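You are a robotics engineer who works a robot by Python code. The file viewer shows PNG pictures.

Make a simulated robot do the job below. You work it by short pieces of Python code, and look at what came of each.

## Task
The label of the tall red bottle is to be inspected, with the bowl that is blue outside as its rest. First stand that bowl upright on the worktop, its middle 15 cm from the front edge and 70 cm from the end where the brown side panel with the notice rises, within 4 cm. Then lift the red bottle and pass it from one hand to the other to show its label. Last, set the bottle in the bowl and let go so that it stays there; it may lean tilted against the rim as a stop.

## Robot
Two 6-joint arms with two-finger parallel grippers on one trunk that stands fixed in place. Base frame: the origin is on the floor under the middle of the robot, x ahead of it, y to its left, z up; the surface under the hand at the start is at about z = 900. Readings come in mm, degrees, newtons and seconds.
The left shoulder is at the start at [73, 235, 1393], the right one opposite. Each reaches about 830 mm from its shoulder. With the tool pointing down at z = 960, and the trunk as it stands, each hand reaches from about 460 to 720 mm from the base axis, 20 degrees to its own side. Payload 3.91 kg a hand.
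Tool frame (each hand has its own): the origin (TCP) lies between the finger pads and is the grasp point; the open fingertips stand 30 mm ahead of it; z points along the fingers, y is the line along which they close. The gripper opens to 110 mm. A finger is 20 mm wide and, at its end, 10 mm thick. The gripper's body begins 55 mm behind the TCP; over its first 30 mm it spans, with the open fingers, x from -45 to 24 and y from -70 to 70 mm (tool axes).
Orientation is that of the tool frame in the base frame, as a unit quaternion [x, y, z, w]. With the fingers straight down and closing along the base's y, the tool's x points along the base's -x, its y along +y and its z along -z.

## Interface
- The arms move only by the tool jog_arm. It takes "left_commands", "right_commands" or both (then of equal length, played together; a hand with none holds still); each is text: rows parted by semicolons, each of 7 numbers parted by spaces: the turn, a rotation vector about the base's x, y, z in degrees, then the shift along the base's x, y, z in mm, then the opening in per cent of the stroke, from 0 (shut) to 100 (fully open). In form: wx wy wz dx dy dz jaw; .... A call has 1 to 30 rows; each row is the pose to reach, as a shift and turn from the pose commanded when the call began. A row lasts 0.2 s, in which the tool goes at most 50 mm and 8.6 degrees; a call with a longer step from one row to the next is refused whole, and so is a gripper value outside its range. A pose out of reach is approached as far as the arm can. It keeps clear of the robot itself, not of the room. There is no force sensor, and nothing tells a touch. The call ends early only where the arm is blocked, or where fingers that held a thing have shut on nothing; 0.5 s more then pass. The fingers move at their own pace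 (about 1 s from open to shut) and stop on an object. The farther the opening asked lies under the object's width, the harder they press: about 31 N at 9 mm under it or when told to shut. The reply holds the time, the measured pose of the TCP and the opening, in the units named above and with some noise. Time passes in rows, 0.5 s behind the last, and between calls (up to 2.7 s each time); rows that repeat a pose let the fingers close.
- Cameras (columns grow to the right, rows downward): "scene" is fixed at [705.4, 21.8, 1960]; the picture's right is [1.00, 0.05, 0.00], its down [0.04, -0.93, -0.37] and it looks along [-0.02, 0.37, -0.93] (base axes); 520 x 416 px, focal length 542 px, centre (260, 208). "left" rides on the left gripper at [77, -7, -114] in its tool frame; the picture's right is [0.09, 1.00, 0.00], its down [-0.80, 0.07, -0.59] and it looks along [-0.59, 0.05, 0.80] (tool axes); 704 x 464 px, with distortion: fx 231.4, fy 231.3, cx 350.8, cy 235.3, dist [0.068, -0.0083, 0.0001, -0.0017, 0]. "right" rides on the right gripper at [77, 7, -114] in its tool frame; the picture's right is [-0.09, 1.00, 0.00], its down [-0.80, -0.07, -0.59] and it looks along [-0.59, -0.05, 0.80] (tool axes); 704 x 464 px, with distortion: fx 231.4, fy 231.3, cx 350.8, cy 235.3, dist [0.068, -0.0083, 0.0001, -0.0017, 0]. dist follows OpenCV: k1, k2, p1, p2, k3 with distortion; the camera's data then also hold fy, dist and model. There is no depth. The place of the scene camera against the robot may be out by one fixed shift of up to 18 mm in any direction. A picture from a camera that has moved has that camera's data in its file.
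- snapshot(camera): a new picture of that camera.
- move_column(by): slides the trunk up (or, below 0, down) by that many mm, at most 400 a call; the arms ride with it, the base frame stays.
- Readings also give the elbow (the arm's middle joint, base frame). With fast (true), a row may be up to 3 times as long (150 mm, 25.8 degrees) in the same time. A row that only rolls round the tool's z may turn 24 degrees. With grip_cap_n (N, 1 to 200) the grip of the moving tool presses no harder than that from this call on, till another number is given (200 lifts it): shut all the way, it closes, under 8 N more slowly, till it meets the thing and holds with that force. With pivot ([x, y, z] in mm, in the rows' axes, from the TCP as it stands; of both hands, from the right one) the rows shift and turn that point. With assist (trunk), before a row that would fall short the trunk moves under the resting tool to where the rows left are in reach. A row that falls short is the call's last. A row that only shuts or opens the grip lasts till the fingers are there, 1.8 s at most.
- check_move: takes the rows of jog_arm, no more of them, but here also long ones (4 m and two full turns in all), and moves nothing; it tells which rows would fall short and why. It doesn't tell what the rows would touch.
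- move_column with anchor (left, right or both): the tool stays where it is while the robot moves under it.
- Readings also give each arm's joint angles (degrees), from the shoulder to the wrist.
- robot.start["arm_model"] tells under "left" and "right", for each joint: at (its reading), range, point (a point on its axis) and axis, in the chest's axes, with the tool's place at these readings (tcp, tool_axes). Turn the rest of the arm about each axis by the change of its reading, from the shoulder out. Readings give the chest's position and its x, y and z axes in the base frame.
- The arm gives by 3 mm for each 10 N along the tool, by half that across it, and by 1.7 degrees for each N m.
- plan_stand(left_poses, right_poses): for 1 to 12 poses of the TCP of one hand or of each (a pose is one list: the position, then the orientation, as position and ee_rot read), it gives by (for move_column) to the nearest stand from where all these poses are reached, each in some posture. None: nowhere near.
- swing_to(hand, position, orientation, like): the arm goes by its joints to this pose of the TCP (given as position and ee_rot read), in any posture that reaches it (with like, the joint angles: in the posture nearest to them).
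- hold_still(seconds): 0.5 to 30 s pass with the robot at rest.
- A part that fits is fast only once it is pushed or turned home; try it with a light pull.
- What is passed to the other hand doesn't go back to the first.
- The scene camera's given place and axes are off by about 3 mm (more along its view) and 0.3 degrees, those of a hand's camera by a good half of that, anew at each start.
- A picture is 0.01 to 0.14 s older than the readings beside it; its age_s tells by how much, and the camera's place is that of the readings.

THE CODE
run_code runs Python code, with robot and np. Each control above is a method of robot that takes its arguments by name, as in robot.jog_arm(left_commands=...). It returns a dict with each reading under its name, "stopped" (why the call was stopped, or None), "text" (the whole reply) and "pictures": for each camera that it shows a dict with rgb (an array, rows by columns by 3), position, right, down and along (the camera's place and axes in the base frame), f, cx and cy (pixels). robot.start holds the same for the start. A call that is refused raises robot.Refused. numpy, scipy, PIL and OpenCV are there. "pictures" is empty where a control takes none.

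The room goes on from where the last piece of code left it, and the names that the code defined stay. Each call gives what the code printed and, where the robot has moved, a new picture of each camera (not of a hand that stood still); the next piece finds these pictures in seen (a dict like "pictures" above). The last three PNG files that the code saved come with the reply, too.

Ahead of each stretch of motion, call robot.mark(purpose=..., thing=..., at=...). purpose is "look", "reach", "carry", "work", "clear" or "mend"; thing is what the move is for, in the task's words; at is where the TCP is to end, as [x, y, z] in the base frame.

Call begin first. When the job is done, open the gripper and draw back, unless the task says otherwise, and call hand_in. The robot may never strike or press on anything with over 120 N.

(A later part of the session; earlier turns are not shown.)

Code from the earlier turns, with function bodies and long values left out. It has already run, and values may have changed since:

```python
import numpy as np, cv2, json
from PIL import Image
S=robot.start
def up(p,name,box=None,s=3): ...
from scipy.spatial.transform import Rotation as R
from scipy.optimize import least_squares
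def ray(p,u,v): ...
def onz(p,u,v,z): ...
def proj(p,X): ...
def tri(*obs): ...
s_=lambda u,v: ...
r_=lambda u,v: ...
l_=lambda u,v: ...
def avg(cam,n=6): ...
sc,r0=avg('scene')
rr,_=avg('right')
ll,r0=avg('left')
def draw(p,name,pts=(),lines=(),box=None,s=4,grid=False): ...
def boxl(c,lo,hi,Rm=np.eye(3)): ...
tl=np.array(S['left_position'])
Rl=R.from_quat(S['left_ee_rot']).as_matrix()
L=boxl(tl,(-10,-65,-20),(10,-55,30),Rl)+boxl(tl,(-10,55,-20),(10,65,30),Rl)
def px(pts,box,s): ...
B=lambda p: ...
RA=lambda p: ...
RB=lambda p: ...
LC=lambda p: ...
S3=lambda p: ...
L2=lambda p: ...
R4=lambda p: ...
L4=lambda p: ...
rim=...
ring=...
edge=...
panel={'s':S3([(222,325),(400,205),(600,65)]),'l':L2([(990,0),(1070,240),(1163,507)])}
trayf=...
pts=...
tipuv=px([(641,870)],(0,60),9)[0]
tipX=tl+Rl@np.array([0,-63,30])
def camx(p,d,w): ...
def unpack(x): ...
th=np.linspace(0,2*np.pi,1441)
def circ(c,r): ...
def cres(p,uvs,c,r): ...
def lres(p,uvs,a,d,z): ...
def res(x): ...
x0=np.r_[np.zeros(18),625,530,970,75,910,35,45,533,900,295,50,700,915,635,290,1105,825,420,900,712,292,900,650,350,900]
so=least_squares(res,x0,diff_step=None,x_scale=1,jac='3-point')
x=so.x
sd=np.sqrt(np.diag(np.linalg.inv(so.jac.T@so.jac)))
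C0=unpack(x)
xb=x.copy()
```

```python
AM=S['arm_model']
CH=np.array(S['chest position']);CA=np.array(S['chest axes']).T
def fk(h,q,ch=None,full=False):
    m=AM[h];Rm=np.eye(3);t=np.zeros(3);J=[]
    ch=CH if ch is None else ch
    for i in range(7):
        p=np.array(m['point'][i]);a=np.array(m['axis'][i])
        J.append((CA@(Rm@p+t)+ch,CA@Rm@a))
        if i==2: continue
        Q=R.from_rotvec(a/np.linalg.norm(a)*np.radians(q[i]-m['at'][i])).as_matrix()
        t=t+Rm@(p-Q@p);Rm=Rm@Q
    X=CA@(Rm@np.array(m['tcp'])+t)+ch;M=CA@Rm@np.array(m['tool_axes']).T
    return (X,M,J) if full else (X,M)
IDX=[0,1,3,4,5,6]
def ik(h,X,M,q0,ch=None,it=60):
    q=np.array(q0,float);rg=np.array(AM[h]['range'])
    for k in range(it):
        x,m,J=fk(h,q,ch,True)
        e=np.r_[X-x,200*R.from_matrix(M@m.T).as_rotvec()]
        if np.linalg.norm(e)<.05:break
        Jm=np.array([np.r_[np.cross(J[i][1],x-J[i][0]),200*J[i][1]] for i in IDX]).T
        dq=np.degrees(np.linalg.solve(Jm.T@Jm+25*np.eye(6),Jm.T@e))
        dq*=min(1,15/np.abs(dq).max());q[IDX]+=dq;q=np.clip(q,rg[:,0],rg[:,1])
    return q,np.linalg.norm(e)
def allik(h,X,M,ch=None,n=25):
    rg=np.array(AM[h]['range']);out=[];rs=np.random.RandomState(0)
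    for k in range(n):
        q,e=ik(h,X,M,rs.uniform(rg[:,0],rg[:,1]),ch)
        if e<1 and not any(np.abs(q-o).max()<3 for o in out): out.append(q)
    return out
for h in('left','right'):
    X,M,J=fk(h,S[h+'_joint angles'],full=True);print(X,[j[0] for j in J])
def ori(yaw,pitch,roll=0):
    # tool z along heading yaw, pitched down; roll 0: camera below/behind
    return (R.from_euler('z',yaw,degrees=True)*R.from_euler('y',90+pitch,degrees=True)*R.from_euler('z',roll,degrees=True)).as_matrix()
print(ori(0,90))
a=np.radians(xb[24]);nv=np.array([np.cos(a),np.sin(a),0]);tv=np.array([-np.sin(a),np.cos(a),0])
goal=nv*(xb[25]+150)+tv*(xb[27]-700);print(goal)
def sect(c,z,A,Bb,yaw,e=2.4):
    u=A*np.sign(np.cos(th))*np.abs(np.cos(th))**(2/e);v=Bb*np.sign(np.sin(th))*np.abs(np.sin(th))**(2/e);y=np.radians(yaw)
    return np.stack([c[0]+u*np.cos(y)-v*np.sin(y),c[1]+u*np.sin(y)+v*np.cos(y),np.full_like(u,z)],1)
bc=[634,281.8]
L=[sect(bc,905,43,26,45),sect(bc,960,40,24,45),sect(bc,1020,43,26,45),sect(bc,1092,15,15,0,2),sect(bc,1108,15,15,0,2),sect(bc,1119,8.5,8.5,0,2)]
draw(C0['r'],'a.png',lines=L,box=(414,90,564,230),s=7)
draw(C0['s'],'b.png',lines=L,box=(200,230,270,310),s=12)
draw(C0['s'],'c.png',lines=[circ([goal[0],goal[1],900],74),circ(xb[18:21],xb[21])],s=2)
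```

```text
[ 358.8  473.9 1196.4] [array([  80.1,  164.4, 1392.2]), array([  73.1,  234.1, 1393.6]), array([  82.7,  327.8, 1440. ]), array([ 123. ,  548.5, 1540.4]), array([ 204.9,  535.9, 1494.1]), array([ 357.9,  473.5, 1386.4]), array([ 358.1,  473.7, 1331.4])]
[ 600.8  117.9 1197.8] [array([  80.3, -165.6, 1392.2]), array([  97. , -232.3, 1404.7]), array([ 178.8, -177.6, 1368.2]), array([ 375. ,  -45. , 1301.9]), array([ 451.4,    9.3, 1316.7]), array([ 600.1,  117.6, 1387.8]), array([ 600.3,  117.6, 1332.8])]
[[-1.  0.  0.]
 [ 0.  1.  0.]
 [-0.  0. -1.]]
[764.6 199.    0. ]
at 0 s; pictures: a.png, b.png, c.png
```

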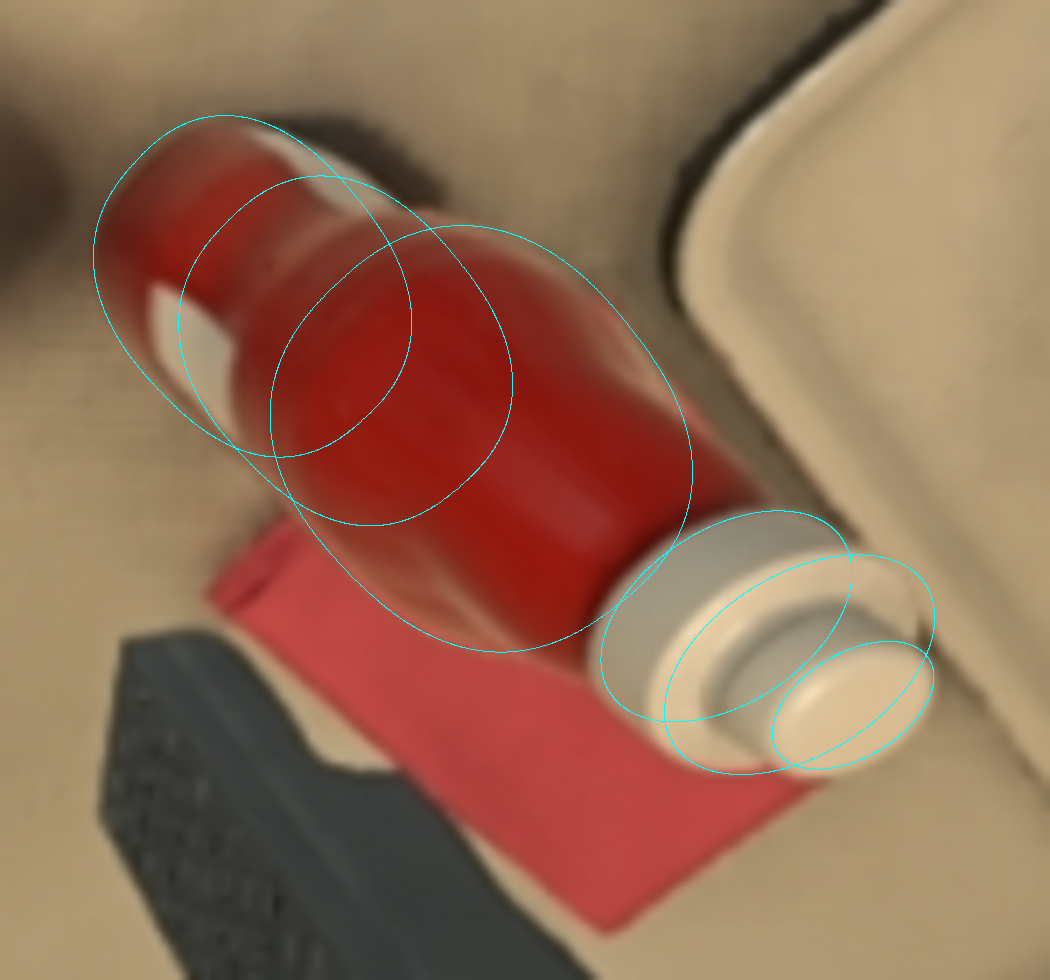

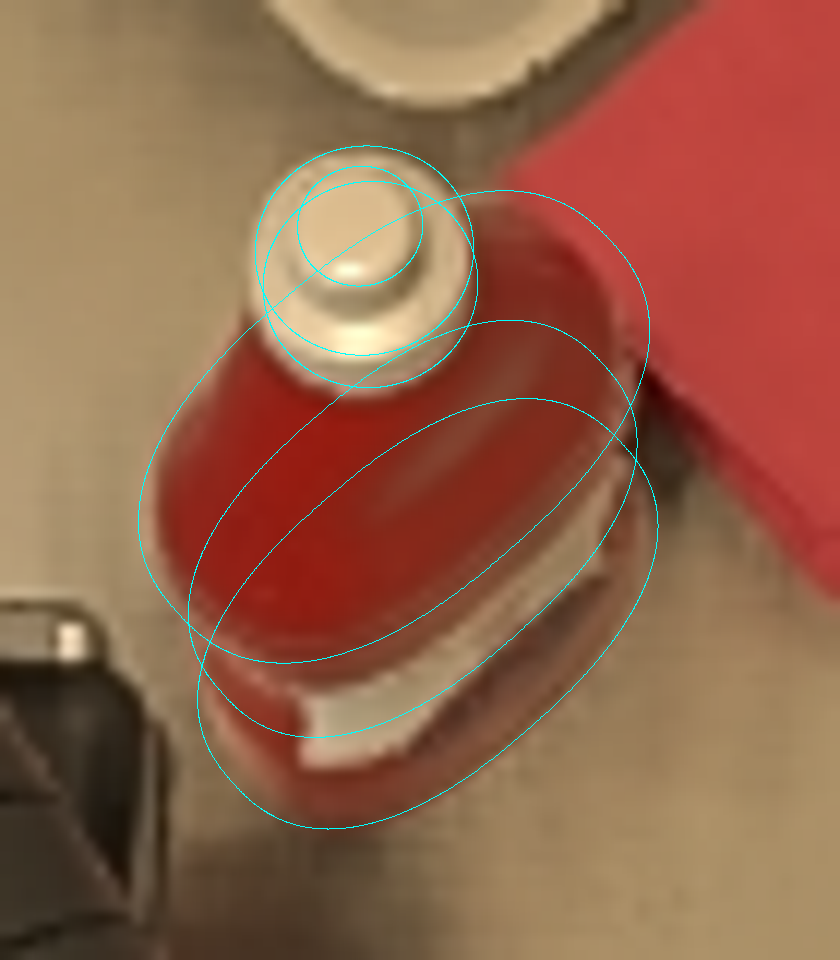

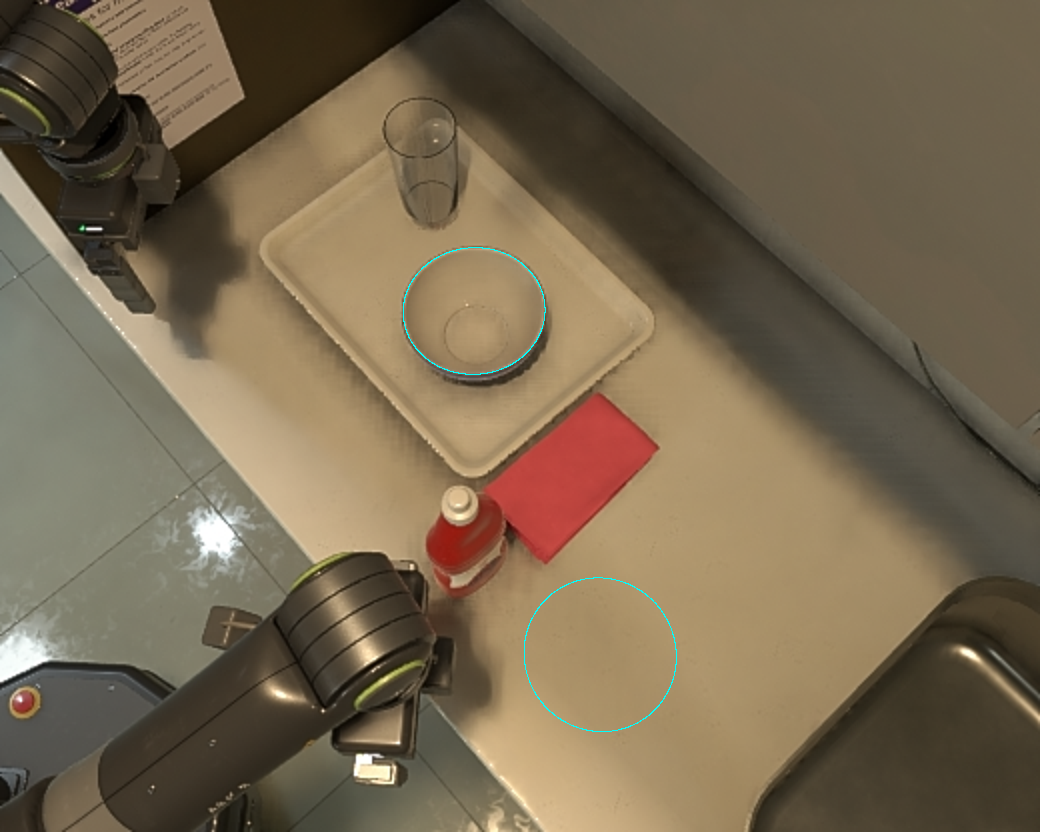

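```python
bowl0=xb[18:21].copy();RB0=xb[21]
sil={'r':RA([(975,236),(800,303),(650,385),(500,485),(380,590),(270,730),(215,860),(210,950),(250,1065)]),
     'l':LC([(728,445),(790,350),(900,268),(1040,240),(1170,268),(1280,350),(1335,430)]),
     's':B([(345,545),(270,533),(420,530),(210,497)])}
import matplotlib; matplotlib.use('Agg'); import matplotlib.pyplot as plt
plt.figure(figsize=(8,8))
zs=np.linspace(900,972,60)
for k,col in zip('rls','rgb'):
    for u in sil[k]:
        plt.plot([np.linalg.norm(onz(C0[k],*u,z)[:2]-bowl0[:2]) for z in zs],zs,col,lw=.6)
plt.plot([RB0,xb[23]],[bowl0[2],xb[22]],'ko');plt.xlim(20,90);plt.ylim(900,972);plt.grid();plt.savefig('a.png')
print('glass top',onz(C0['s'],*S3([(630,192)])[0],1040),'base',onz(C0['s'],*S3([(648,308)])[0],905))
def rimori(az,tilt,lean,sgn):
    a=np.radians(az);rad=np.array([np.cos(a),np.sin(a),0]);t=np.radians(tilt)
    z=-rad*np.sin(t)+np.array([0,0,-np.cos(t)]);y=sgn*(rad*np.cos(t)+np.array([0,0,-np.sin(t)]))
    M=np.stack([np.cross(y,z),y,z],1)
    return M@R.from_euler('y',-lean,degrees=True).as_matrix()
for dz in (0,-80,-150):
  ch=CH+[0,0,dz]
  for az,lean in ((215,0),(230,15),(245,25)):
    for c in (bowl0,np.r_[goal[:2],965]):
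        M=rimori(az,15,lean,-1);X=c+72*np.array([np.cos(np.radians(az)),np.sin(np.radians(az)),0])
        q,e=ik('left',X,M,S['left_joint angles'],ch,150);print(dz,az,lean,X,q,round(e,1),fk('left',q,ch,True)[2][3][0])
```

```text
Traceback (most recent call last):
  File "code7", line 5, in <module>
    import matplotlib; matplotlib.use('Agg'); import matplotlib.pyplot as plt
    ^^^^^^^^^^^^^^^^^
ModuleNotFoundError: No module named 'matplotlib'
at 0 s; pictures: none, as the robot has not moved
```

```python
zs=np.linspace(900,972,60)
im=np.full((800,800,3),255,np.uint8);pp=lambda r,z:np.round(np.stack([(np.array(r)-15)*10,(975-np.array(z))*10],-1)).astype(np.int32)
for r in range(20,95,10): cv2.line(im,tuple(pp(r,895)),tuple(pp(r,975)),(220,220,220));cv2.putText(im,str(r),tuple(pp(r,896)),0,.5,(0,0,0))
for z in range(900,975,10): cv2.line(im,tuple(pp(15,z)),tuple(pp(95,z)),(220,220,220));cv2.putText(im,str(z),tuple(pp(15,z)),0,.5,(0,0,0))
for k,col in zip('rls',[(255,0,0),(0,160,0),(0,0,255)]):
    for u in sil[k]:
        cv2.polylines(im,[pp([np.linalg.norm(onz(C0[k],*u,z)[:2]-bowl0[:2]) for z in zs],zs)],False,col)
for r,z in((RB0,bowl0[2]),(xb[23],xb[22])): cv2.circle(im,tuple(pp(r,z)),5,(0,0,0),-1)
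Image.fromarray(im).save('a.png')
print('glass top',onz(C0['s'],*S3([(630,192)])[0],1040),'base',onz(C0['s'],*S3([(648,308)])[0],905))
def rimori(az,tilt,lean,sgn):
    a=np.radians(az);rad=np.array([np.cos(a),np.sin(a),0]);t=np.radians(tilt)
    z=-rad*np.sin(t)+np.array([0,0,-np.cos(t)]);y=sgn*(rad*np.cos(t)+np.array([0,0,-np.sin(t)]))
    M=np.stack([np.cross(y,z),y,z],1)
    return M@R.from_euler('y',-lean,degrees=True).as_matrix()
for dz in (0,-80,-150):
  ch=CH+[0,0,dz]
  for az,lean in ((215,0),(230,15),(245,25)):
    for c in (bowl0,np.r_[goal[:2],965]):
        M=rimori(az,15,lean,-1);X=c+72*np.array([np.cos(np.radians(az)),np.sin(np.radians(az)),0])
        q,e=ik('left',X,M,S['left_joint angles'],ch,150);print(dz,az,lean,X,q,round(e,1),fk('left',q,ch,True)[2][3][0])
```

```text
glass top [ 559.8  699.4 1040. ] base [562.1 693.5 905. ]
0 215 0 [564.1 489.5 968.8] [-66.  147.    0.   77.4  83.3  16.7  23.7] 286.7 [ 288.9  462.  1541.6]
0 215 0 [705.6 157.7 965. ] [-66.  147.    0.   99.2 154.9  33.8   7.1] 571.8 [ 288.9  462.  1541.6]
0 230 15 [576.8 475.7 968.8] [-66.  147.    0.   79.4 103.   26.9  17.1] 298.0 [ 288.9  462.  1541.6]
0 230 15 [718.3 143.9 965. ] [-66.  147.    0.  105.7 164.   56.3  13.6] 607.7 [ 288.9  462.  1541.6]
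0 245 25 [592.7 465.6 968.8] [-66.  147.    0.   82.7 123.1  33.9  13. ] 316.6 [ 288.9  462.  1541.6]
0 245 25 [734.2 133.8 965. ] [-66.  147.    0.  109.2 164.   73.6  19.6] 626.7 [ 288.9  462.  1541.6]
-80 215 0 [564.1 489.5 968.8] [ -66.   147.     0.    80.8  164.    -7.9 -105.8] 194.9 [ 288.9  462.  1461.6]
-80 215 0 [705.6 157.7 965. ] [-66.  147.    0.  100.8 145.4  22.8  16.4] 525.7 [ 288.9  462.  1461.6]
-80 230 15 [576.8 475.7 968.8] [ -66.   147.     0.    79.1  164.   -10.3 -126.7] 284.6 [ 288.9  462.  1461.6]
-80 230 15 [718.3 143.9 965. ] [-66.  147.    0.  107.3 162.5  42.8  17.2] 558.1 [ 288.9  462.  1461.6]
-80 245 25 [592.7 465.6 968.8] [-66.  147.    0.   83.9 111.3  23.7  21.7] 205.7 [ 288.9  462.  1461.6]
-80 245 25 [734.2 133.8 965. ] [-66.  147.    0.  110.4 164.   57.8  21. ] 565.2 [ 288.9  462.  1461.6]
-150 215 0 [564.1 489.5 968.8] [-66.  147.    0.   83.2 164.  -16.  -85.4] 132.7 [ 288.9  462.  1391.6]
-150 215 0 [705.6 157.7 965. ] [-66.  147.    0.  103.7 127.9  14.7  35.4] 511.2 [ 288.9  462.  1391.6]
-150 230 15 [576.8 475.7 968.8] [ -66.   147.     0.    82.1  164.   -16.1 -105.8] 202.7 [ 288.9  462.  1391.6]
-150 230 15 [718.3 143.9 965. ] [-66.  147.    0.  110.3 159.3  32.3  22.1] 537.3 [ 288.9  462.  1391.6]
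-150 245 25 [592.7 465.6 968.8] [ -66.   147.     0.    82.   164.   -13.2 -118.2] 283.8 [ 288.9  462.  1391.6]
-150 245 25 [734.2 133.8 965. ] [-66.  147.    0.  113.7 164.   47.2  23.8] 541.1 [ 288.9  462.  1391.6]
at 0 s; pictures: a.png
```

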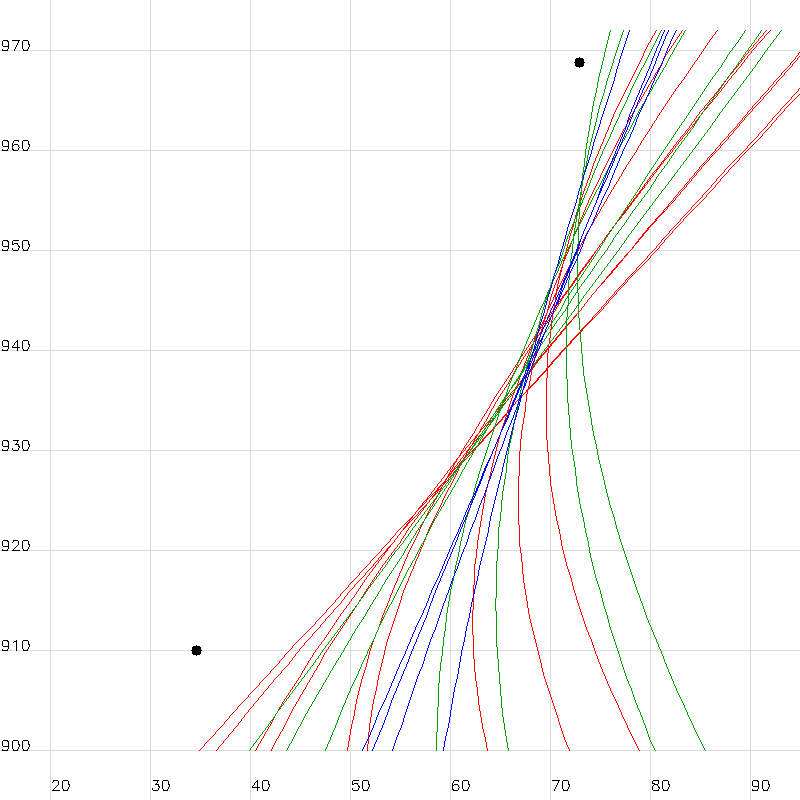

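```python
def onplane(p,u,v,n,d):
    o,dd=ray(p,u,v);return o+dd*(d-o@n)/(dd@n)
for u in px([(0,130),(380,630),(190,380)],(0,60),9):
    X=onplane(C0['s'],*u,tv,xb[27]);print('panel edge',X,X@nv)
print('start',allik('left',*fk('left',S['left_joint angles']),n=60))
print('start r',allik('right',*fk('right',S['right_joint angles']),n=60))
for dz in (0,-120):
  ch=CH+[0,0,dz]
  for az,lean in ((215,0),(240,20)):
   for sg in (-1,1):
    for c in (bowl0,np.r_[goal[:2],965]):
        M=rimori(az,12,lean*-sg,sg);X=c+72*np.array([np.cos(np.radians(az)),np.sin(np.radians(az)),0])
        print(dz,az,lean,sg,X,M[:,2].round(2)*100,M[:,0]*100)
        for q in allik('left',X,M,ch,14): print('    ',q,fk('left',q,ch,True)[2][3][0])
```

```text
panel edge [ 178.9  603.6 1112.8] 552.6430326033792
panel edge [179.7 604.4 904.5] 553.746647070273
panel edge [ 179.2  604.  1017.7] 553.1467612082353
start [array([  -7. ,   96.8,    0. ,  117.9,  -87.3,   80.6, -153.7]), array([ -6.9,  96.7,   0. , 117.9,  92.7, -80.7,  26.3]), array([ -23.5,  117.3,    0. ,  117. ,  -75.2,   56.8, -157.7]), array([-23.6, 117.4,   0. , 117. , 104.8, -56.7,  22.3])]
start r [array([  75.1,  -21.9,    0. ,   41.5,    3.2, -110.9,   36.1])]
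0 215 0 -1 [564.1 489.5 968.8] [ 17.  12. -98.] [-57.4  81.9   0. ]
     [  25.1   34.6    0.    67.4 -153.1   84.9  118.4] [ 244.6  423.1 1143.9]
     [ 25.1  34.6   0.   67.3  26.9 -84.9 -61.6] [ 244.7  423.  1143.9]
0 215 0 -1 [705.6 157.7 965. ] [ 17.  12. -98.] [-57.4  81.9   0. ]
     [ 60.   -0.    0.   19.9  -2.2 -69.6 -41.4] [ 398.8  185.9 1231.8]
0 215 0 1 [564.1 489.5 968.8] [ 17.  12. -98.] [ 57.4 -81.9   0. ]
     [ 25.1  34.6   0.   67.4  26.9 -84.9 118.4] [ 244.6  423.  1143.8]
     [  25.1   34.6    0.    67.4 -153.1   84.9  -61.6] [ 244.4  423.1 1143.8]
0 215 0 1 [705.6 157.7 965. ] [ 17.  12. -98.] [ 57.4 -81.9   0. ]
     [ 60.   -0.1   0.   20.   -2.2 -69.6 138.6] [ 398.6  185.9 1231.6]
0 240 20 -1 [587.1 468.5 968.8] [ 39.  -0. -92.] [-77.8  53.1 -33.5]
     [ 21.5  35.1   0.   70.5  36.1 -71.6 -38.3] [ 224.6  428.2 1136.2]
0 240 20 -1 [728.6 136.7 965. ] [ 39.  -0. -92.] [-77.8  53.1 -33.5]
     [ 52.2  -0.8   0.   33.6  -0.1 -61.1 -19.2] [ 372.9  191.9 1190.7]
0 240 20 1 [587.1 468.5 968.8] [ 39.  -0. -92.] [ 77.8 -53.1  33.5]
     [  21.4   35.1    0.    70.6 -143.8   71.7  -38.3] [ 224.4  428.2 1136.1]
     [ 21.4  35.1   0.   70.6  36.1 -71.7 141.7] [ 224.5  428.1 1136.1]
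0 240 20 1 [728.6 136.7 965. ] [ 39.  -0. -92.] [ 77.8 -53.1  33.5]
     [ 52.2  -0.8   0.   33.6  -0.1 -61.1 160.8] [ 372.9  191.8 1190.7]
-120 215 0 -1 [564.1 489.5 968.8] [ 17.  12. -98.] [-57.4  81.9   0. ]
     [  29.1   42.4    0.    80.8 -145.6  101.5  123.9] [ 255.9  458.  1063.1]
     [  29.1   42.4    0.    80.8   34.3 -101.5  -56.1] [ 256.1  457.9 1063.1]
-120 215 0 -1 [705.6 157.7 965. ] [ 17.  12. -98.] [-57.4  81.9   0. ]
     [ 57.8   1.2   0.   48.3  -1.6 -95.7 -43.6] [ 393.7  196.5 1100.6]
-120 215 0 1 [564.1 489.5 968.8] [ 17.  12. -98.] [ 57.4 -81.9   0. ]
     [  29.1   42.4    0.    80.8   34.3 -101.5  123.9] [ 256.   457.9 1063. ]
     [  29.1   42.4    0.    80.8 -145.7  101.5  -56.1] [ 255.9  458.  1063. ]
-120 215 0 1 [705.6 157.7 965. ] [ 17.  12. -98.] [ 57.4 -81.9   0. ]
     [ 57.7   1.2   0.   48.3  -1.6 -95.7 136.4] [ 393.6  196.4 1100.5]
-120 240 20 -1 [587.1 468.5 968.8] [ 39.  -0. -92.] [-77.8  53.1 -33.5]
     [ 25.1  43.7   0.   84.4  42.6 -87.1 -29.9] [ 234.8  466.5 1056.7]
-120 240 20 -1 [728.6 136.7 965. ] [ 39.  -0. -92.] [-77.8  53.1 -33.5]
     [ 52.9   0.4   0.   55.9   1.  -84.1 -19.8] [ 377.   198.  1075.1]
-120 240 20 1 [587.1 468.5 968.8] [ 39.  -0. -92.] [ 77.8 -53.1  33.5]
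     [ 25.1  43.6   0.   84.4  42.6 -87.1 150.1] [ 234.8  466.4 1056.6]
     [  25.1   43.7    0.    84.4 -137.3   87.1  -29.9] [ 234.7  466.5 1056.7]
-120 240 20 1 [728.6 136.7 965. ] [ 39.  -0. -92.] [ 77.8 -53.1  33.5]
     [ 52.9   0.4   0.   55.9   1.  -84.1 160.2] [ 377.   197.9 1075.1]
at 0 s; pictures: none, as the robot has not moved
```

```python
def pd(X): # distance to the panel block
    return np.hypot(max(0,553-X@nv),max(0,301.6-X@tv))
az,lean,tilt=238,18,12
Mg=rimori(az,tilt,lean,-1);radv=np.array([np.cos(np.radians(az)),np.sin(np.radians(az)),0])
Xg=bowl0+72.3*radv
qs=np.array(S['left_joint angles'])
for Xp,Mp in ((Xg-110*Mg[:,2],Mg),(Xg-200*Mg[:,2],Mg),(np.array([450,450,1130.]),Mg)):
    q1,e=ik('left',Xp,Mp,[21,35,0,70,36,-71,-38]);print(Xp,q1,e)
    for s in np.linspace(0,1,11):
        q=qs+(q1-qs)*s;X,M,J=fk('left',q,full=True)
        print('  ',X,'el',J[3][0],round(pd(J[3][0])),'fa',round(min(pd(J[4][0]+(J[5][0]-J[4][0])*k) for k in np.linspace(-.3,1,8))),'tcp',round(pd(X)))
```

```text
[ 544.4  469.1 1071.1] [ 17.8  46.1   0.   91.5  44.8 -86.8 -28.5] 5.776948364383692e-05
   [ 358.8  473.9 1196.4] el [ 123.   548.5 1540.4] 79 fa 53 tcp 219
   [ 374.9  493.  1194. ] el [ 105.1  564.7 1505.9] 80 fa 44 tcp 217
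   [ 390.5  510.1 1188.7] el [  92.7  576.4 1467.5] 81 fa 34 tcp 216
   [ 406.1  524.2 1180.2] el [  86.4  583.1 1426.3] 80 fa 30 tcp 217
   [ 422.2  534.5 1168.7] el [  86.2  584.8 1383.8] 79 fa 27 tcp 221
   [ 439.2  539.9 1154.5] el [  92.2  581.  1341.2] 78 fa 24 tcp 229
   [ 457.5  539.6 1138.2] el [ 104.   571.8 1299.9] 76 fa 27 tcp 242
   [ 477.3  532.8 1120.6] el [ 121.   557.1 1261. ] 74 fa 40 tcp 261
   [ 498.7  519.  1102.7] el [ 142.5  537.  1225.8] 76 fa 54 tcp 286
   [ 521.2  497.8 1085.8] el [ 167.6  511.7 1195.2] 93 fa 84 tcp 316
   [ 544.4  469.1 1071.1] el [ 195.   481.5 1170. ] 123 fa 123 tcp 353
[ 511.4  468.7 1154.8] [ 17.   58.6   0.  103.4  57.2 -92.3 -18.6] 0.00010982006852046585
   [ 358.8  473.9 1196.4] el [ 123.   548.5 1540.4] 79 fa 53 tcp 219
   [ 369.5  485.5 1196.8] el [ 107.6  562.1 1512.6] 80 fa 47 tcp 218
   [ 380.8  495.5 1195.3] el [  96.7  572.7 1481.7] 80 fa 39 tcp 219
   [ 392.9  503.4 1192.3] el [  90.6  580.1 1448.5] 80 fa 34 tcp 222
   [ 406.2  508.7 1187.9] el [  89.4  584.1 1414. ] 78 fa 30 tcp 228
   [ 420.6  511.2 1182.4] el [  93.2  584.5 1379.1] 75 fa 27 tcp 236
   [ 436.5  510.4 1176.2] el [ 101.9  581.1 1344.5] 71 fa 27 tcp 248
   [ 453.6  506.  1169.9] el [ 115.2  573.8 1311.2] 67 fa 34 tcp 263
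   [ 472.   497.7 1163.9] el [ 132.6  562.7 1280.1] 62 fa 34 tcp 282
   [ 491.4  485.4 1158.7] el [ 153.6  547.7 1251.8] 62 fa 50 tcp 304
   [ 511.4  468.7 1154.8] el [ 177.5  528.9 1226.9] 75 fa 77 tcp 330
[ 450.  450. 1130.] [  3.6  64.7   0.  115.7  59.4 -84.3  -9.9] 0.013094957959900781
   [ 358.8  473.9 1196.4] el [ 123.   548.5 1540.4] 79 fa 53 tcp 219
   [ 362.1  479.4 1191.2] el [ 109.4  560.9 1515.2] 80 fa 50 tcp 217
   [ 366.7  483.4 1185. ] el [  98.4  570.9 1487.8] 81 fa 43 tcp 218
   [ 372.7  485.9 1178. ] el [  90.2  578.3 1458.6] 81 fa 39 tcp 220
   [ 380.1  486.6 1170.5] el [  84.9  583.  1428.1] 82 fa 38 tcp 225
   [ 388.9  485.5 1162.8] el [  82.7  584.9 1396.8] 82 fa 38 tcp 232
   [ 399.   482.5 1155.1] el [  83.5  583.9 1365.1] 82 fa 39 tcp 241
   [ 410.3  477.5 1147.7] el [  87.3  579.9 1333.6] 82 fa 40 tcp 253
   [ 422.7  470.4 1140.9] el [  93.9  573.1 1302.7] 82 fa 44 tcp 266
   [ 436.   461.3 1134.9] el [ 103.3  563.3 1272.9] 82 fa 53 tcp 282
   [ 450.  450. 1130.] el [ 115.   550.5 1244.5] 83 fa 57 tcp 300
at 0 s; pictures: none, as the robot has not moved
```

```python
def clear(q):
    X,M,J=fk('left',q,full=True)
    return pd(J[3][0]),min(pd(J[4][0]+(J[5][0]-J[4][0])*k) for k in np.linspace(-.45,1,15)),J[5][0]
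print(clear(qs))
out=[]
for a1 in (-40,-30,-20,-10,0):
  for a2 in (80,70,60,50,40):
    for a4 in (115,125,133,140):
        qe=np.array([a1,a2,0,a4,60,-80,0.]);c=[clear(qs+(qe-qs)*s) for s in np.linspace(0,1,13)]
        out.append((min(k[1] for k in c),min(k[0] for k in c),a1,a2,a4,*c[-1][2]))
out=np.array(out);print(out[np.argsort(-out[:,0])][:45])
```

```text
(np.float64(78.87469793276756), np.float64(53.74556475585007), array([ 357.9,  473.5, 1386.4]))
[[  50.    73.6    0.    80.   140.   301.8  373.1 1367.8]
 [  49.5   78.9  -10.    80.   140.   285.4  382.3 1331.6]
 [  49.2   78.7  -20.    80.   140.   262.7  390.7 1298.7]
 [  48.8   78.3  -30.    80.   140.   234.4  398.  1270.1]
 [  48.5   77.9  -40.    80.   140.   201.5  404.  1246.7]
 [  48.4   78.8  -20.    70.   140.   255.4  384.  1276.3]
 [  48.3   78.9    0.    70.   140.   301.8  366.7 1344.1]
 [  48.3   78.9  -10.    70.   140.   281.7  375.9 1308.2]
 [  48.2   78.4  -30.    70.   140.   223.8  390.9 1249.2]
 [  47.8   78.1  -40.    70.   140.   187.8  396.4 1227.9]
 [  47.6   78.9  -10.    80.   133.   307.1  409.1 1323.2]
 [  47.5   73.6    0.    80.   133.   325.8  398.9 1363.2]
 [  47.5   78.7  -20.    80.   133.   281.5  418.3 1286.8]
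 [  47.4   78.9    0.    60.   140.   301.8  356.4 1321.9]
 [  47.3   78.9  -10.    60.   140.   278.4  365.5 1286.3]
 [  47.3   78.8  -40.    40.   140.   157.3  351.9 1179. ]
 [  47.2   78.3  -30.    80.   133.   249.8  426.4 1255.4]
 [  47.1   78.8  -20.    60.   140.   248.9  373.4 1255.2]
 [  47.1   77.9  -40.    80.   133.   213.   432.9 1229.7]
 [  47.    78.5  -30.    60.   140.   214.3  379.9 1229.5]
 [  46.9   78.2  -40.    60.   140.   175.6  384.9 1210. ]
 [  46.8   78.4  -30.    70.   133.   237.2  418.  1230.6]
 [  46.8   78.9  -30.    40.   140.   200.   347.6 1195.8]
 [  46.7   78.5  -40.    50.   140.   165.3  369.9 1193.5]
 [  46.5   78.7  -30.    50.   140.   206.3  365.4 1211.5]
 [  46.5   78.1  -40.    70.   133.   196.7  423.9 1207.4]
 [  46.5   78.8  -20.    70.   133.   272.9  410.4 1260.2]
 [  46.4   78.9  -20.    50.   140.   243.4  359.1 1236. ]
 [  46.4   78.9    0.    50.   140.   301.8  342.3 1301.8]
 [  46.4   78.9  -20.    40.   140.   239.2  341.6 1219.4]
 [  46.4   78.9  -10.    50.   140.   275.6  351.3 1266.4]
 [  46.3   78.9    0.    70.   133.   325.8  391.3 1335.2]
 [  46.3   78.9  -10.    70.   133.   302.7  401.5 1295.5]
 [  46.    78.9  -10.    40.   140.   273.4  334.  1249.3]
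 [  46.    78.9  -10.    60.   133.   298.8  389.1 1269.4]
 [  45.8   78.9    0.    40.   140.   301.8  325.  1284.5]
 [  45.8   78.8  -20.    60.   133.   265.2  397.8 1235.2]
 [  45.6   78.5  -30.    60.   133.   225.9  405.  1207.1]
 [  45.6   78.8  -40.    40.   133.   160.5  371.1 1149.4]
 [  45.5   78.2  -40.    60.   133.   182.2  410.3 1186.1]
 [  45.5   78.9  -30.    40.   133.   209.   366.6 1167.1]
 [  45.5   78.9    0.    60.   133.   325.8  379.  1308.8]
 [  45.4   78.5  -40.    50.   133.   170.1  392.5 1166.6]
 [  45.2   78.7  -30.    50.   133.   216.5  387.7 1185.8]
 [  45.1   78.9  -20.    40.   133.   253.6  360.1 1192.8]]
at 0 s; pictures: none, as the robot has not moved
```

```python
for a4 in (117,130,140):
    print('q4',a4,'cols q1',list(range(-60,31,10)))
    for a2 in (130,120,110,100,90,80,70,60,50,40):
        print(a2,[ '%d/%d'%clear([a1,a2,0,a4,0,0,0])[:2] for a1 in range(-60,31,10)], clear([-30,a2,0,a4,0,0,0])[2])
```

```text
q4 117 cols q1 [-60, -50, -40, -30, -20, -10, 0, 10, 20, 30]
130 ['84/75', '87/76', '90/77', '95/80', '103/86', '114/96', '128/107', '144/118', '160/130', '175/144'] [ 371.4  453.9 1393.6]
120 ['57/37', '61/42', '67/47', '75/53', '83/60', '92/67', '102/74', '113/83', '122/93', '132/104'] [ 352.2  476.2 1364.9]
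110 ['76/47', '76/43', '77/42', '78/43', '80/45', '82/48', '84/52', '87/57', '90/62', '94/69'] [ 331.9  492.2 1332.9]
100 ['108/63', '102/53', '96/46', '90/42', '84/39', '78/38', '73/38', '69/38', '65/38', '62/41'] [ 311.4  501.5 1298.5]
90 ['146/82', '135/68', '122/58', '109/50', '95/43', '82/38', '69/33', '58/28', '47/24', '39/19'] [ 291.1  503.7 1262.7]
80 ['190/104', '173/87', '154/75', '134/65', '114/56', '93/46', '73/38', '54/29', '38/17', '32/22'] [ 271.6  498.8 1226.8]
70 ['239/135', '217/110', '192/97', '166/86', '138/75', '111/64', '84/52', '59/38', '45/32', '56/55'] [ 253.7  487.  1191.7]
60 ['290/169', '263/137', '234/124', '202/113', '168/102', '135/89', '102/74', '76/58', '72/64', '91/92'] [ 237.8  468.5 1158.5]
50 ['343/204', '312/169', '278/154', '241/145', '203/134', '165/122', '128/107', '106/92', '109/104', '133/134'] [ 224.4  444.  1128.3]
40 ['395/240', '361/204', '324/187', '283/181', '241/173', '199/162', '164/148', '148/137', '154/150', '179/181'] [ 213.9  414.2 1101.9]
q4 130 cols q1 [-60, -50, -40, -30, -20, -10, 0, 10, 20, 30]
130 ['84/77', '87/78', '90/79', '95/82', '103/88', '114/97', '128/111', '144/125', '160/140', '175/155'] [ 330.9  405.1 1375.8]
120 ['57/39', '61/43', '67/49', '75/55', '83/63', '92/72', '102/81', '113/92', '122/102', '132/114'] [ 316.3  422.  1354. ]
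110 ['76/59', '76/58', '77/55', '78/55', '80/56', '82/58', '84/62', '87/66', '90/71', '94/77'] [ 301.   434.2 1329.8]
100 ['108/92', '102/81', '96/71', '90/63', '84/57', '78/53', '73/49', '69/48', '65/46', '62/45'] [ 285.4  441.2 1303.7]
90 ['146/124', '135/105', '122/89', '109/76', '95/65', '82/55', '69/45', '58/37', '47/28', '39/20'] [ 270.1  442.9 1276.6]
80 ['190/151', '173/130', '154/111', '134/94', '114/79', '93/64', '73/49', '54/34', '38/19', '32/26'] [ 255.3  439.2 1249.4]
70 ['239/176', '217/155', '192/136', '166/117', '138/99', '111/81', '84/62', '59/39', '45/36', '56/58'] [ 241.8  430.2 1222.8]
60 ['290/201', '263/181', '234/163', '202/145', '168/126', '135/105', '102/81', '76/60', '72/68', '91/96'] [ 229.7  416.2 1197.7]
50 ['343/227', '312/207', '278/191', '241/175', '203/157', '165/136', '128/111', '106/94', '109/107', '133/137'] [ 219.6  397.7 1174.8]
40 ['395/255', '361/233', '324/221', '283/208', '241/193', '199/174', '164/150', '148/139', '154/153', '179/184'] [ 211.6  375.1 1154.8]
q4 140 cols q1 [-60, -50, -40, -30, -20, -10, 0, 10, 20, 30]
130 ['84/79', '87/80', '90/81', '95/84', '103/89', '114/99', '128/111', '144/127', '160/144', '175/161'] [ 293.8  371.2 1369.5]
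120 ['57/41', '61/45', '67/50', '75/56', '83/64', '92/73', '102/84', '113/95', '122/106', '132/117'] [ 282.4  384.5 1352.4]
110 ['76/60', '76/59', '77/58', '78/58', '80/60', '82/62', '84/65', '87/69', '90/73', '94/78'] [ 270.3  394.  1333.3]
100 ['108/93', '102/85', '96/78', '90/71', '84/64', '78/58', '73/54', '69/50', '65/47', '62/46'] [ 258.1  399.5 1312.8]
90 ['146/132', '135/119', '122/105', '109/90', '95/76', '82/62', '69/50', '58/38', '47/29', '39/22'] [ 246.   400.9 1291.5]
80 ['190/175', '173/153', '154/132', '134/113', '114/94', '93/74', '73/54', '54/35', '38/21', '32/30'] [ 234.4  398.  1270.1]
70 ['239/204', '217/181', '192/159', '166/137', '138/115', '111/91', '84/65', '59/41', '45/39', '56/61'] [ 223.7  390.9 1249.2]
60 ['290/229', '263/208', '234/187', '202/165', '168/141', '135/114', '102/84', '76/62', '72/70', '91/98'] [ 214.2  379.9 1229.5]
50 ['343/252', '312/234', '278/215', '241/194', '203/171', '165/144', '128/112', '106/96', '109/110', '133/140'] [ 206.3  365.3 1211.5]
40 ['395/273', '361/258', '324/243', '283/227', '241/206', '199/180', '164/151', '148/141', '154/155', '179/186'] [ 200.   347.6 1195.8]
at 0 s; pictures: none, as the robot has not moved
```

```python
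qr0=np.array(S['right_joint angles'])
def best(h,X,M,ch,seeds):
    b=None
    for s in seeds:
        q,e=ik(h,X,M,s,ch,40)
        if b is None or e<b[1]: b=(q,e)
        if e<.5:break
    return b
seeds=[[60,-15,0,50,0,-50,0],[30,-15,0,60,0,-30,0],[100,-15,0,30,0,-80,0]]
for name,X in (('cap',[634,282,1098]),('body',[628,276,1008]),('inbowl',[756,194,1016])):
  for dz in (0,-150,-300):
    for yaw,p in ((30,15),(45,15),(45,30),(60,15),(75,15)):
        q,e=best('right',np.array(X,float),ori(yaw,p),CH+[0,0,dz],seeds)
        print(name,dz,yaw,p,q,round(e))
print('wrist boundary at q2=-22')
for a1 in (20,40,60,80,100):
    print(a1,[fk('right',[a1,-22,0,a4,0,0,0],full=True)[2][5][0] for a4 in (15,35,55,75,95)])
```

```text
cap 0 30 15 [ 35.  -23.    0.   52.4 -38.4 -17.7   7.4] 233
cap 0 45 15 [ 40.7 -23.    0.   46.9  15.6 -19.8 -40.4] 156
cap 0 45 30 [ 46.6 -23.    0.   47.5  -4.5 -37.2 -18.3] 165
cap 0 60 15 [ 50.  -23.    0.   34.9  53.2 -27.8 -71.8] 73
cap 0 75 15 [ 61.5 -22.9   0.   18.1  76.4 -38.  -92. ] 11
cap -150 30 15 [ 41.  -23.    0.   75.3 -29.7 -43.8  -7.8] 286
cap -150 45 15 [ 46.2 -23.    0.   69.2  -1.3 -44.7 -23. ] 195
cap -150 45 30 [ 56.6 -23.    0.   63.   -5.9 -59.8 -11.4] 171
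cap -150 60 15 [ 53.2 -23.    0.   59.8  25.8 -47.2 -38.8] 102
cap -150 75 15 [ 62.  -23.    0.   46.2  50.9 -52.1 -56.2] 17
cap -300 30 15 [ 66.2 -23.    0.   71.4 -25.3 -60.5   7.7] 211
cap -300 45 15 [ 67.8 -23.    0.   68.5  -0.8 -58.   -5.9] 132
cap -300 45 30 [ 79.9 -23.    0.   57.4   3.8 -70.2   0.7] 81
cap -300 60 15 [ 71.3 -23.    0.   61.9  24.3 -57.4 -20.6] 49
cap -300 75 15 [ 76.8 -20.9   0.   50.9  48.8 -59.4 -37.5] 0
body 0 30 15 [  53.7  -23.     0.     7.9 -141.5  -19.7  130.4] 162
body 0 45 15 [  56.7  -23.     0.     4.3  158.2  -14.1 -172. ] 103
body 0 45 30 [ 52.9 -23.    0.   20.1   2.5 -14.1 -19.1] 120
body 0 60 15 [  54.3  -23.     0.    11.8  101.2  -19.6 -120.5] 58
body 0 75 15 [  62.3  -21.3    0.     2.    99.7  -30.6 -120.3] 60
body -150 30 15 [ 31.3 -23.    0.   69.4 -27.1 -30.5 -12.3] 276
body -150 45 15 [ 37.4 -23.    0.   63.2   5.4 -33.7 -34.3] 190
body -150 45 30 [ 45.4 -23.    0.   61.2  -6.9 -50.2 -18.9] 189
body -150 60 15 [ 45.7 -23.    0.   53.2  33.7 -39.1 -53.3] 101
body -150 75 15 [ 56.5 -23.    0.   37.6  58.7 -46.5 -71.9] 17
body -300 30 15 [ 47.4 -23.    0.   79.9 -29.8 -53.1  -6.2] 281
body -300 45 15 [ 51.5 -23.    0.   74.4  -3.2 -53.3 -18. ] 189
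body -300 45 30 [ 62.9 -23.    0.   66.3  -4.3 -67.4  -7.9] 152
body -300 60 15 [ 57.3 -23.    0.   65.9  22.4 -54.4 -31.1] 96
body -300 75 15 [ 64.6 -23.    0.   54.1  46.5 -57.8 -46.3] 12
inbowl 0 30 15 [ 55.1 -20.2   0.   17.1   9.5   5.  -17.2] 57
inbowl 0 45 15 [  59.   -18.6    0.    11.9  105.9  -11.4 -115. ] 52
inbowl 0 45 30 [ 69.3 -18.2   0.    2.   43.9  -7.5 -49.2] 63
inbowl 0 60 15 [ 58.4 -14.9   0.   14.8  85.9 -21.3 -98.8] 76
inbowl 0 75 15 [  63.6  -11.5    0.     6.4   90.5  -32.7 -106.3] 101
inbowl -150 30 15 [ 63.5 -22.7   0.   27.6 -15.5 -13.2  12.3] 0
inbowl -150 45 15 [ 66.6 -17.9   0.   22.3  55.9 -18.4 -58.4] 0
inbowl -150 45 30 [ 78.  -17.4   0.   10.   35.7 -26.3 -34.5] 0
inbowl -150 60 15 [ 75.1 -13.5   0.    6.2  88.4 -30.5 -90.9] 17
inbowl -150 75 15 [ 68.6 -10.3   0.   20.7  76.2 -43.5 -81.6] 47
inbowl -300 30 15 [ 69.5 -22.1   0.   46.9  -6.1 -37.3   5.7] 0
inbowl -300 45 15 [ 70.8 -17.    0.   44.3  25.8 -38.4 -22.3] 0
inbowl -300 45 30 [ 81.1 -15.4   0.   33.7  22.8 -50.2 -15.6] 0
inbowl -300 60 15 [ 77.4 -11.8   0.   30.5  57.8 -42.7 -50.8] 0
inbowl -300 75 15 [ 83.6  -7.8   0.   17.   76.9 -51.3 -70.8] 21
wrist boundary at q2=-22
20 [array([332.4,  16.9, 859.2]), array([411. ,  10.8, 922.3]), array([ 464.2,   -8.4, 1005.9]), array([ 485.8,  -38.4, 1099.9]), array([ 473.1,  -75.6, 1192.9])]
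40 [array([478.4,  45.3, 970.3]), array([ 531.8,   45. , 1056. ]), array([ 555.8,   29.2, 1152.8]), array([ 547.4,   -0.3, 1249. ]), array([ 507.8,  -39.8, 1333. ])]
60 [array([ 576.4,   84.3, 1123.1]), array([ 598.2,   87.3, 1221.6]), array([ 590. ,   72.2, 1321.1]), array([ 552.7,   40.7, 1409.6]), array([ 491. ,   -3.2, 1476.3])]
80 [array([ 614.5,  129.3, 1299.2]), array([ 602.1,  132.7, 1399.3]), array([ 562.6,  115.5, 1490.7]), array([ 501. ,   79.7, 1562.2]), array([ 424.6,   29.7, 1605.3])]
100 [array([ 588.2,  174.8, 1477.2]), array([ 543. ,  175.6, 1567.5]), array([ 477.1,  153.8, 1640.9]), array([ 398.6,  111.9, 1688.5]), array([ 316.7,   55. , 1704.5])]
at 0 s; pictures: none, as the robot has not moved
```

```python
from scipy.spatial.transform import Slerp, RotationSpline
from scipy.interpolate import CubicSpline, PchipInterpolator
st=dict(S)
def upd(r):
    for k,v in r.items():
        if k not in('pictures','text'): st[k]=v
    print(r['text']);return r
def cur(h): return np.array(st[h+'_position'],float),R.from_quat(st[h+'_ee_rot']).as_matrix()
def path(h,wps,n,start=None,ease=.6):
    X0,M0=start or cur(h);Xs=np.array([X0]+[w[0] for w in wps],float);Ms=R.from_matrix([M0]+[w[1] for w in wps])
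    d=np.maximum(np.linalg.norm(np.diff(Xs,axis=0),axis=1)/50,np.degrees((Ms[1:]*Ms[:-1].inv()).magnitude())/8.6)+1e-6
    u=np.r_[0,np.cumsum(d)]/d.sum();t=np.arange(1,n+1)/n;s=np.clip((1-ease)*t+ease*(t*t*(3-2*t)),0,1)
    Pp=PchipInterpolator(u,Xs)(s);W=PchipInterpolator(u,(Ms*Ms[0].inv()).as_rotvec())(s)
    return dict(h=h,X0=X0,M0=M0,X=Pp,W=W,M=[R.from_rotvec(w).as_matrix()@M0 for w in W])
def rows(p,jaw):
    jaw=np.broadcast_to(jaw,len(p['X']))
    return ';'.join(' '.join('%.2f'%v for v in np.r_[np.degrees(w),x-p['X0'],j]) for w,x,j in zip(p['W'],p['X'],jaw))
def sim(p,q=None,ch=None,every=2):
    h=p['h'];q=np.array(st[h+'_joint angles']) if q is None else q;ch=np.array(st['chest position']) if ch is None else ch
    off=p['X0']-fk(h,q,ch)[0];Mo=fk(h,q,ch)[1]@p['M0'].T;Q=[]
    for i,(X,M) in enumerate(zip(p['X'],p['M'])):
        q,e=ik(h,X-off,Mo@M,q,ch,150);Q.append(q)
        if i%every==every-1 or i==len(p['X'])-1: print(i,X,q,'err %.1f'%e,'el',fk(h,q,ch,True)[2][3][0],('panel %d/%d'%clear(q)[:2]) if h=='left' else '')
    return Q
w0=clear(qs)[2];w1=clear([-20,127,0,137,0,0,0])[2];print(w1-w0)
Xl,Ml=cur('left')
pl=path('left',[(Xl+w1-w0,ori(-8,84))],14);Ql=sim(pl)
XwR=np.array([555,-85,1235.]);MwR=ori(50,15)
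pr=path('right',[(XwR,MwR)],14);Qr=sim(pr)
print(robot.check_move(left_commands=rows(pl,45),right_commands=rows(pr,100))['text'])
```

```text
[-45.5 -97.7  17.5]
1 [ 359.2  469.4 1195.1] [-19.9 113.7   0.  119.4 101.3 -60.6  24.9] err 0.0 el [ 112.2  557.3 1523.7] panel 80/51
3 [ 352.7  455.4 1197.6] [-12.  104.6   0.  123.2  95.1 -70.9  29.1] err 1.7 el [  96.2  574.1 1476.6] panel 79/48
5 [ 344.8  438.4 1200.6] [-10.7 104.1   0.  127.4  93.3 -70.9  32.2] err 6.0 el [  96.1  574.8 1473.9] panel 79/52
7 [ 336.4  420.3 1203.9] [-10.1 104.6   0.  131.7  92.1 -69.9  35.3] err 9.2 el [  96.9  573.9 1477.3] panel 79/55
9 [ 328.4  403.3 1206.9] [ -8.8 104.6   0.  135.6  91.  -69.9  38.1] err 8.9 el [  97.2  573.9 1477.3] panel 79/58
11 [ 322.   389.4 1209.4] [ -7.8 104.5   0.  138.8  90.1 -69.9  40.5] err 7.7 el [  97.6  573.9 1477.6] panel 78/59
13 [ 317.8  380.5 1211. ] [ -6.1 103.2   0.  140.8  89.5 -71.6  42.1] err 5.9 el [  97.2  575.7 1470.1] panel 77/58
1 [ 600.   103.3 1197.1] [  65.7  -23.     0.    59.2   -3.8 -114.1   28. ] err 2.6 el [ 357.9  -51.1 1256.3] 
3 [ 593.    73.7 1203. ] [  55.   -23.     0.    78.9   -9.9 -113.6   14.6] err 18.1 el [ 333.9  -63.5 1208. ] 
5 [ 584.3   37.6 1210.3] [  44.9  -23.     0.    96.5   -8.6 -109.4    0.3] err 13.6 el [ 303.1  -73.9 1167.2] 
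7 [ 575.2   -0.6 1218. ] [  36.4  -19.7    0.   109.8    3.3 -103.2   -9.9] err 0.0 el [ 278.9  -99.8 1132.3] 
9 [ 566.5  -36.7 1225.3] [ 29.8 -10.2   0.  117.3  21.6 -94.  -14.9] err 0.0 el [ 264.5 -159.8 1100.4] 
11 [ 559.5  -66.3 1231.2] [ 24.9  -0.2   0.  119.6  38.6 -82.1 -19.5] err 0.0 el [ 248.4 -224.2 1082.4] 
13 [ 555.  -85. 1235.] [ 22.1   6.3   0.  119.2  49.8 -73.2 -24.7] err 0.0 el [ 235.5 -265.7 1077.4] 
left hand would fall short: row 5, 6, 7, 8, 9, 10, 11, 12, 13, 14 (row 5: the arm can't take that pose from this posture; short by 9.0 mm and 1.0 degrees; the last pose is in reach with the trunk moved by 50.0 mm; with assist the robot looks for a place from which the rows are in reach)
right hand would fall short: row 1, 2, 3, 4, 5, 6, 7, 8, 9, 10, 11, 12, 13, 14 (row 1: the arm would meet the robot's body; short by 3.0 mm and 1.0 degrees; another posture of the arm reaches the last pose; with assist the robot looks for a place from which the rows are in reach)
at 0 s; pictures: scene
```

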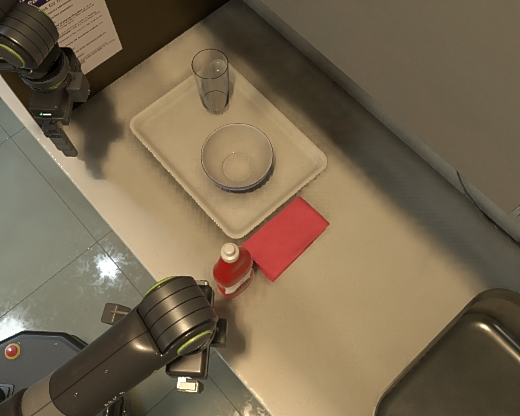

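```python
def jpath(h,qs_,n,ease=.6):
    q0=np.array(st[h+'_joint angles']);X0,M0=cur(h);ch=np.array(st['chest position']);x0,m0=fk(h,q0,ch)
    Qs=np.array([q0]+list(qs_),float);d=np.linalg.norm(np.diff(Qs,axis=0),axis=1);u=np.r_[0,np.cumsum(d)]/d.sum()
    t=np.arange(1,n+1)/n;s=np.clip((1-ease)*t+ease*(t*t*(3-2*t)),0,1);Q=PchipInterpolator(u,Qs)(s)
    F=[fk(h,q,ch) for q in Q];W=np.array([R.from_matrix(m@m0.T).as_rotvec() for x,m in F])
    p=dict(h=h,X0=X0,M0=M0,X=np.array([X0+x-x0 for x,m in F]),W=W,M=[R.from_rotvec(w).as_matrix()@M0 for w in W],Q=Q);steps(p);return p
def steps(p):
    Ms=R.from_matrix([p['M0']]+list(p['M']))
    print(p['h'],'max step %.1f mm %.1f deg'%(np.linalg.norm(np.diff(np.vstack([p['X0'],p['X']]),axis=0),axis=1).max(),np.degrees((Ms[1:]*Ms[:-1].inv()).magnitude()).max()))
qt,e=ik('left',fk('left',qs)[0]+w1-w0,R.from_euler('z',-15,degrees=True).as_matrix()@fk('left',qs)[1],[-20,127,0,137,104,-56,22],it=400);print(qt,e)
pl=jpath('left',[qt],15);sim(pl)
pr=jpath('right',[Qr[-1]],15);sim(pr)
print(robot.check_move(left_commands=rows(pl,45),right_commands=rows(pr,100))['text'])
```

```text
[-19.9 126.8   0.  137.  101.2 -49.5  29.4] 0.0003749485700434502
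left max step 9.5 mm 1.3 deg
1 [ 361.6  469.5 1195.3] [-23.3 118.2   0.  118.7 104.5 -56.1  22.9] err 0.0 el [ 124.6  546.2 1544.6] panel 79/55
3 [ 358.1  456.  1198.1] [-22.9 119.4   0.  121.2 104.1 -55.1  23.8] err 0.0 el [ 127.1  542.6 1551.1] panel 80/58
5 [ 352.5  439.7 1201.2] [-22.3 121.    0.  124.4 103.5 -54.   24.9] err 0.0 el [ 129.9  537.9 1559. ] panel 82/62
7 [ 345.   422.6 1204.2] [-21.7 122.6   0.  127.9 102.9 -52.7  26.2] err 0.0 el [ 132.8  532.6 1567.5] panel 85/65
9 [ 336.2  406.5 1206.9] [-21.1 124.3   0.  131.2 102.3 -51.5  27.4] err 0.0 el [ 135.3  527.2 1575.6] panel 88/70
11 [ 327.4  393.1 1209.1] [-20.6 125.7   0.  134.2 101.8 -50.4  28.4] err 0.0 el [ 137.3  522.2 1582.7] panel 91/74
13 [ 320.2  383.5 1210.5] [-20.2 126.7   0.  136.3 101.4 -49.6  29.2] err 0.0 el [ 138.7  518.5 1587.9] panel 94/78
14 [ 317.8  380.5 1211. ] [-20.  127.    0.  137.  101.3 -49.4  29.4] err 0.0 el [ 139.1  517.3 1589.4] panel 95/79
right max step 25.0 mm 8.1 deg
1 [ 619.9  112.9 1188.1] [  70.7  -19.6    0.    47.9    7.  -107.8   31. ] err 0.0 el [ 377.4  -62.5 1280.5] 
3 [ 640.    92.4 1183.4] [  63.9  -15.9    0.    58.    13.  -102.9   23.1] err 0.0 el [ 376.   -90.7 1246.3] 
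5 [ 654.7   58.1 1183.1] [ 55.4 -11.4   0.   70.4  20.4 -96.9  13.4] err 0.0 el [ 365.4 -126.4 1204.4] 
7 [ 654.2   14.3 1189.2] [ 46.3  -6.6   0.   83.8  28.4 -90.4   2.9] err 0.0 el [ 342.9 -165.3 1161.5] 
9 [ 634.4  -28.7 1201.4] [ 37.4  -1.9   0.   96.8  36.1 -84.1  -7.3] err 0.0 el [ 310.7 -203.  1124.4] 
11 [ 601.1  -61.3 1216.7] [ 29.6   2.2   0.  108.3  42.9 -78.6 -16.2] err 0.0 el [ 275.2 -235.1 1097.5] 
13 [ 567.3  -80.1 1230.3] [ 23.8   5.3   0.  116.7  47.9 -74.5 -22.8] err 0.0 el [ 245.3 -257.9 1081.5] 
14 [ 555.  -85. 1235.] [ 22.    6.2   0.  119.3  49.5 -73.2 -24.9] err 0.0 el [ 235.2 -265.  1077.2] 
every row is in reach
at 0 s; pictures: scene
```

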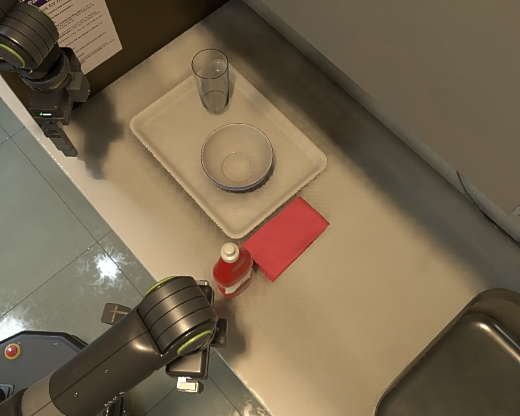

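```python
robot.mark(purpose='reach',thing='bowl that is blue outside',at=[float(v) for v in pl['X'][-1]])
r=upd(robot.jog_arm(left_commands=rows(pl,np.linspace(96,45,15)),right_commands=rows(pr,100)))
```

```text
t: 3.5
left_position: [315.9, 379.9, 1212.5]
left_ee_rot: [0.129, 0.992, 0.001, 0.0]
left_opening: 49.1
left_joint angles: [-19.5, 125.8, 0.0, 136.8, 100.9, -50.8, 29.5]
left_elbow: [136.8, 523.7, 1581.1]
right_position: [555.0, -87.2, 1235.0]
right_ee_rot: [-0.337, 0.718, 0.256, 0.553]
right_opening: 110.0
right_joint angles: [21.9, 6.1, 0.0, 119.0, 49.7, -73.0, -25.3]
right_elbow: [232.7, -265.7, 1075.1]
left joints allow a turn about the tool's z of: [200.0, -140.0]
right joints allow a turn about the tool's z of: [190.0, -140.0]
trunk travel left (down, up): [-886.0, 54.0]
chest position: [4.2, 0.9, 1391.1]
chest axes: [[1.0, 0.0, -0.0028], [0.0, 1.0, -0.0011], [0.0028, 0.0011, 1.0]]
at 4 s; pictures: scene, right, left
```

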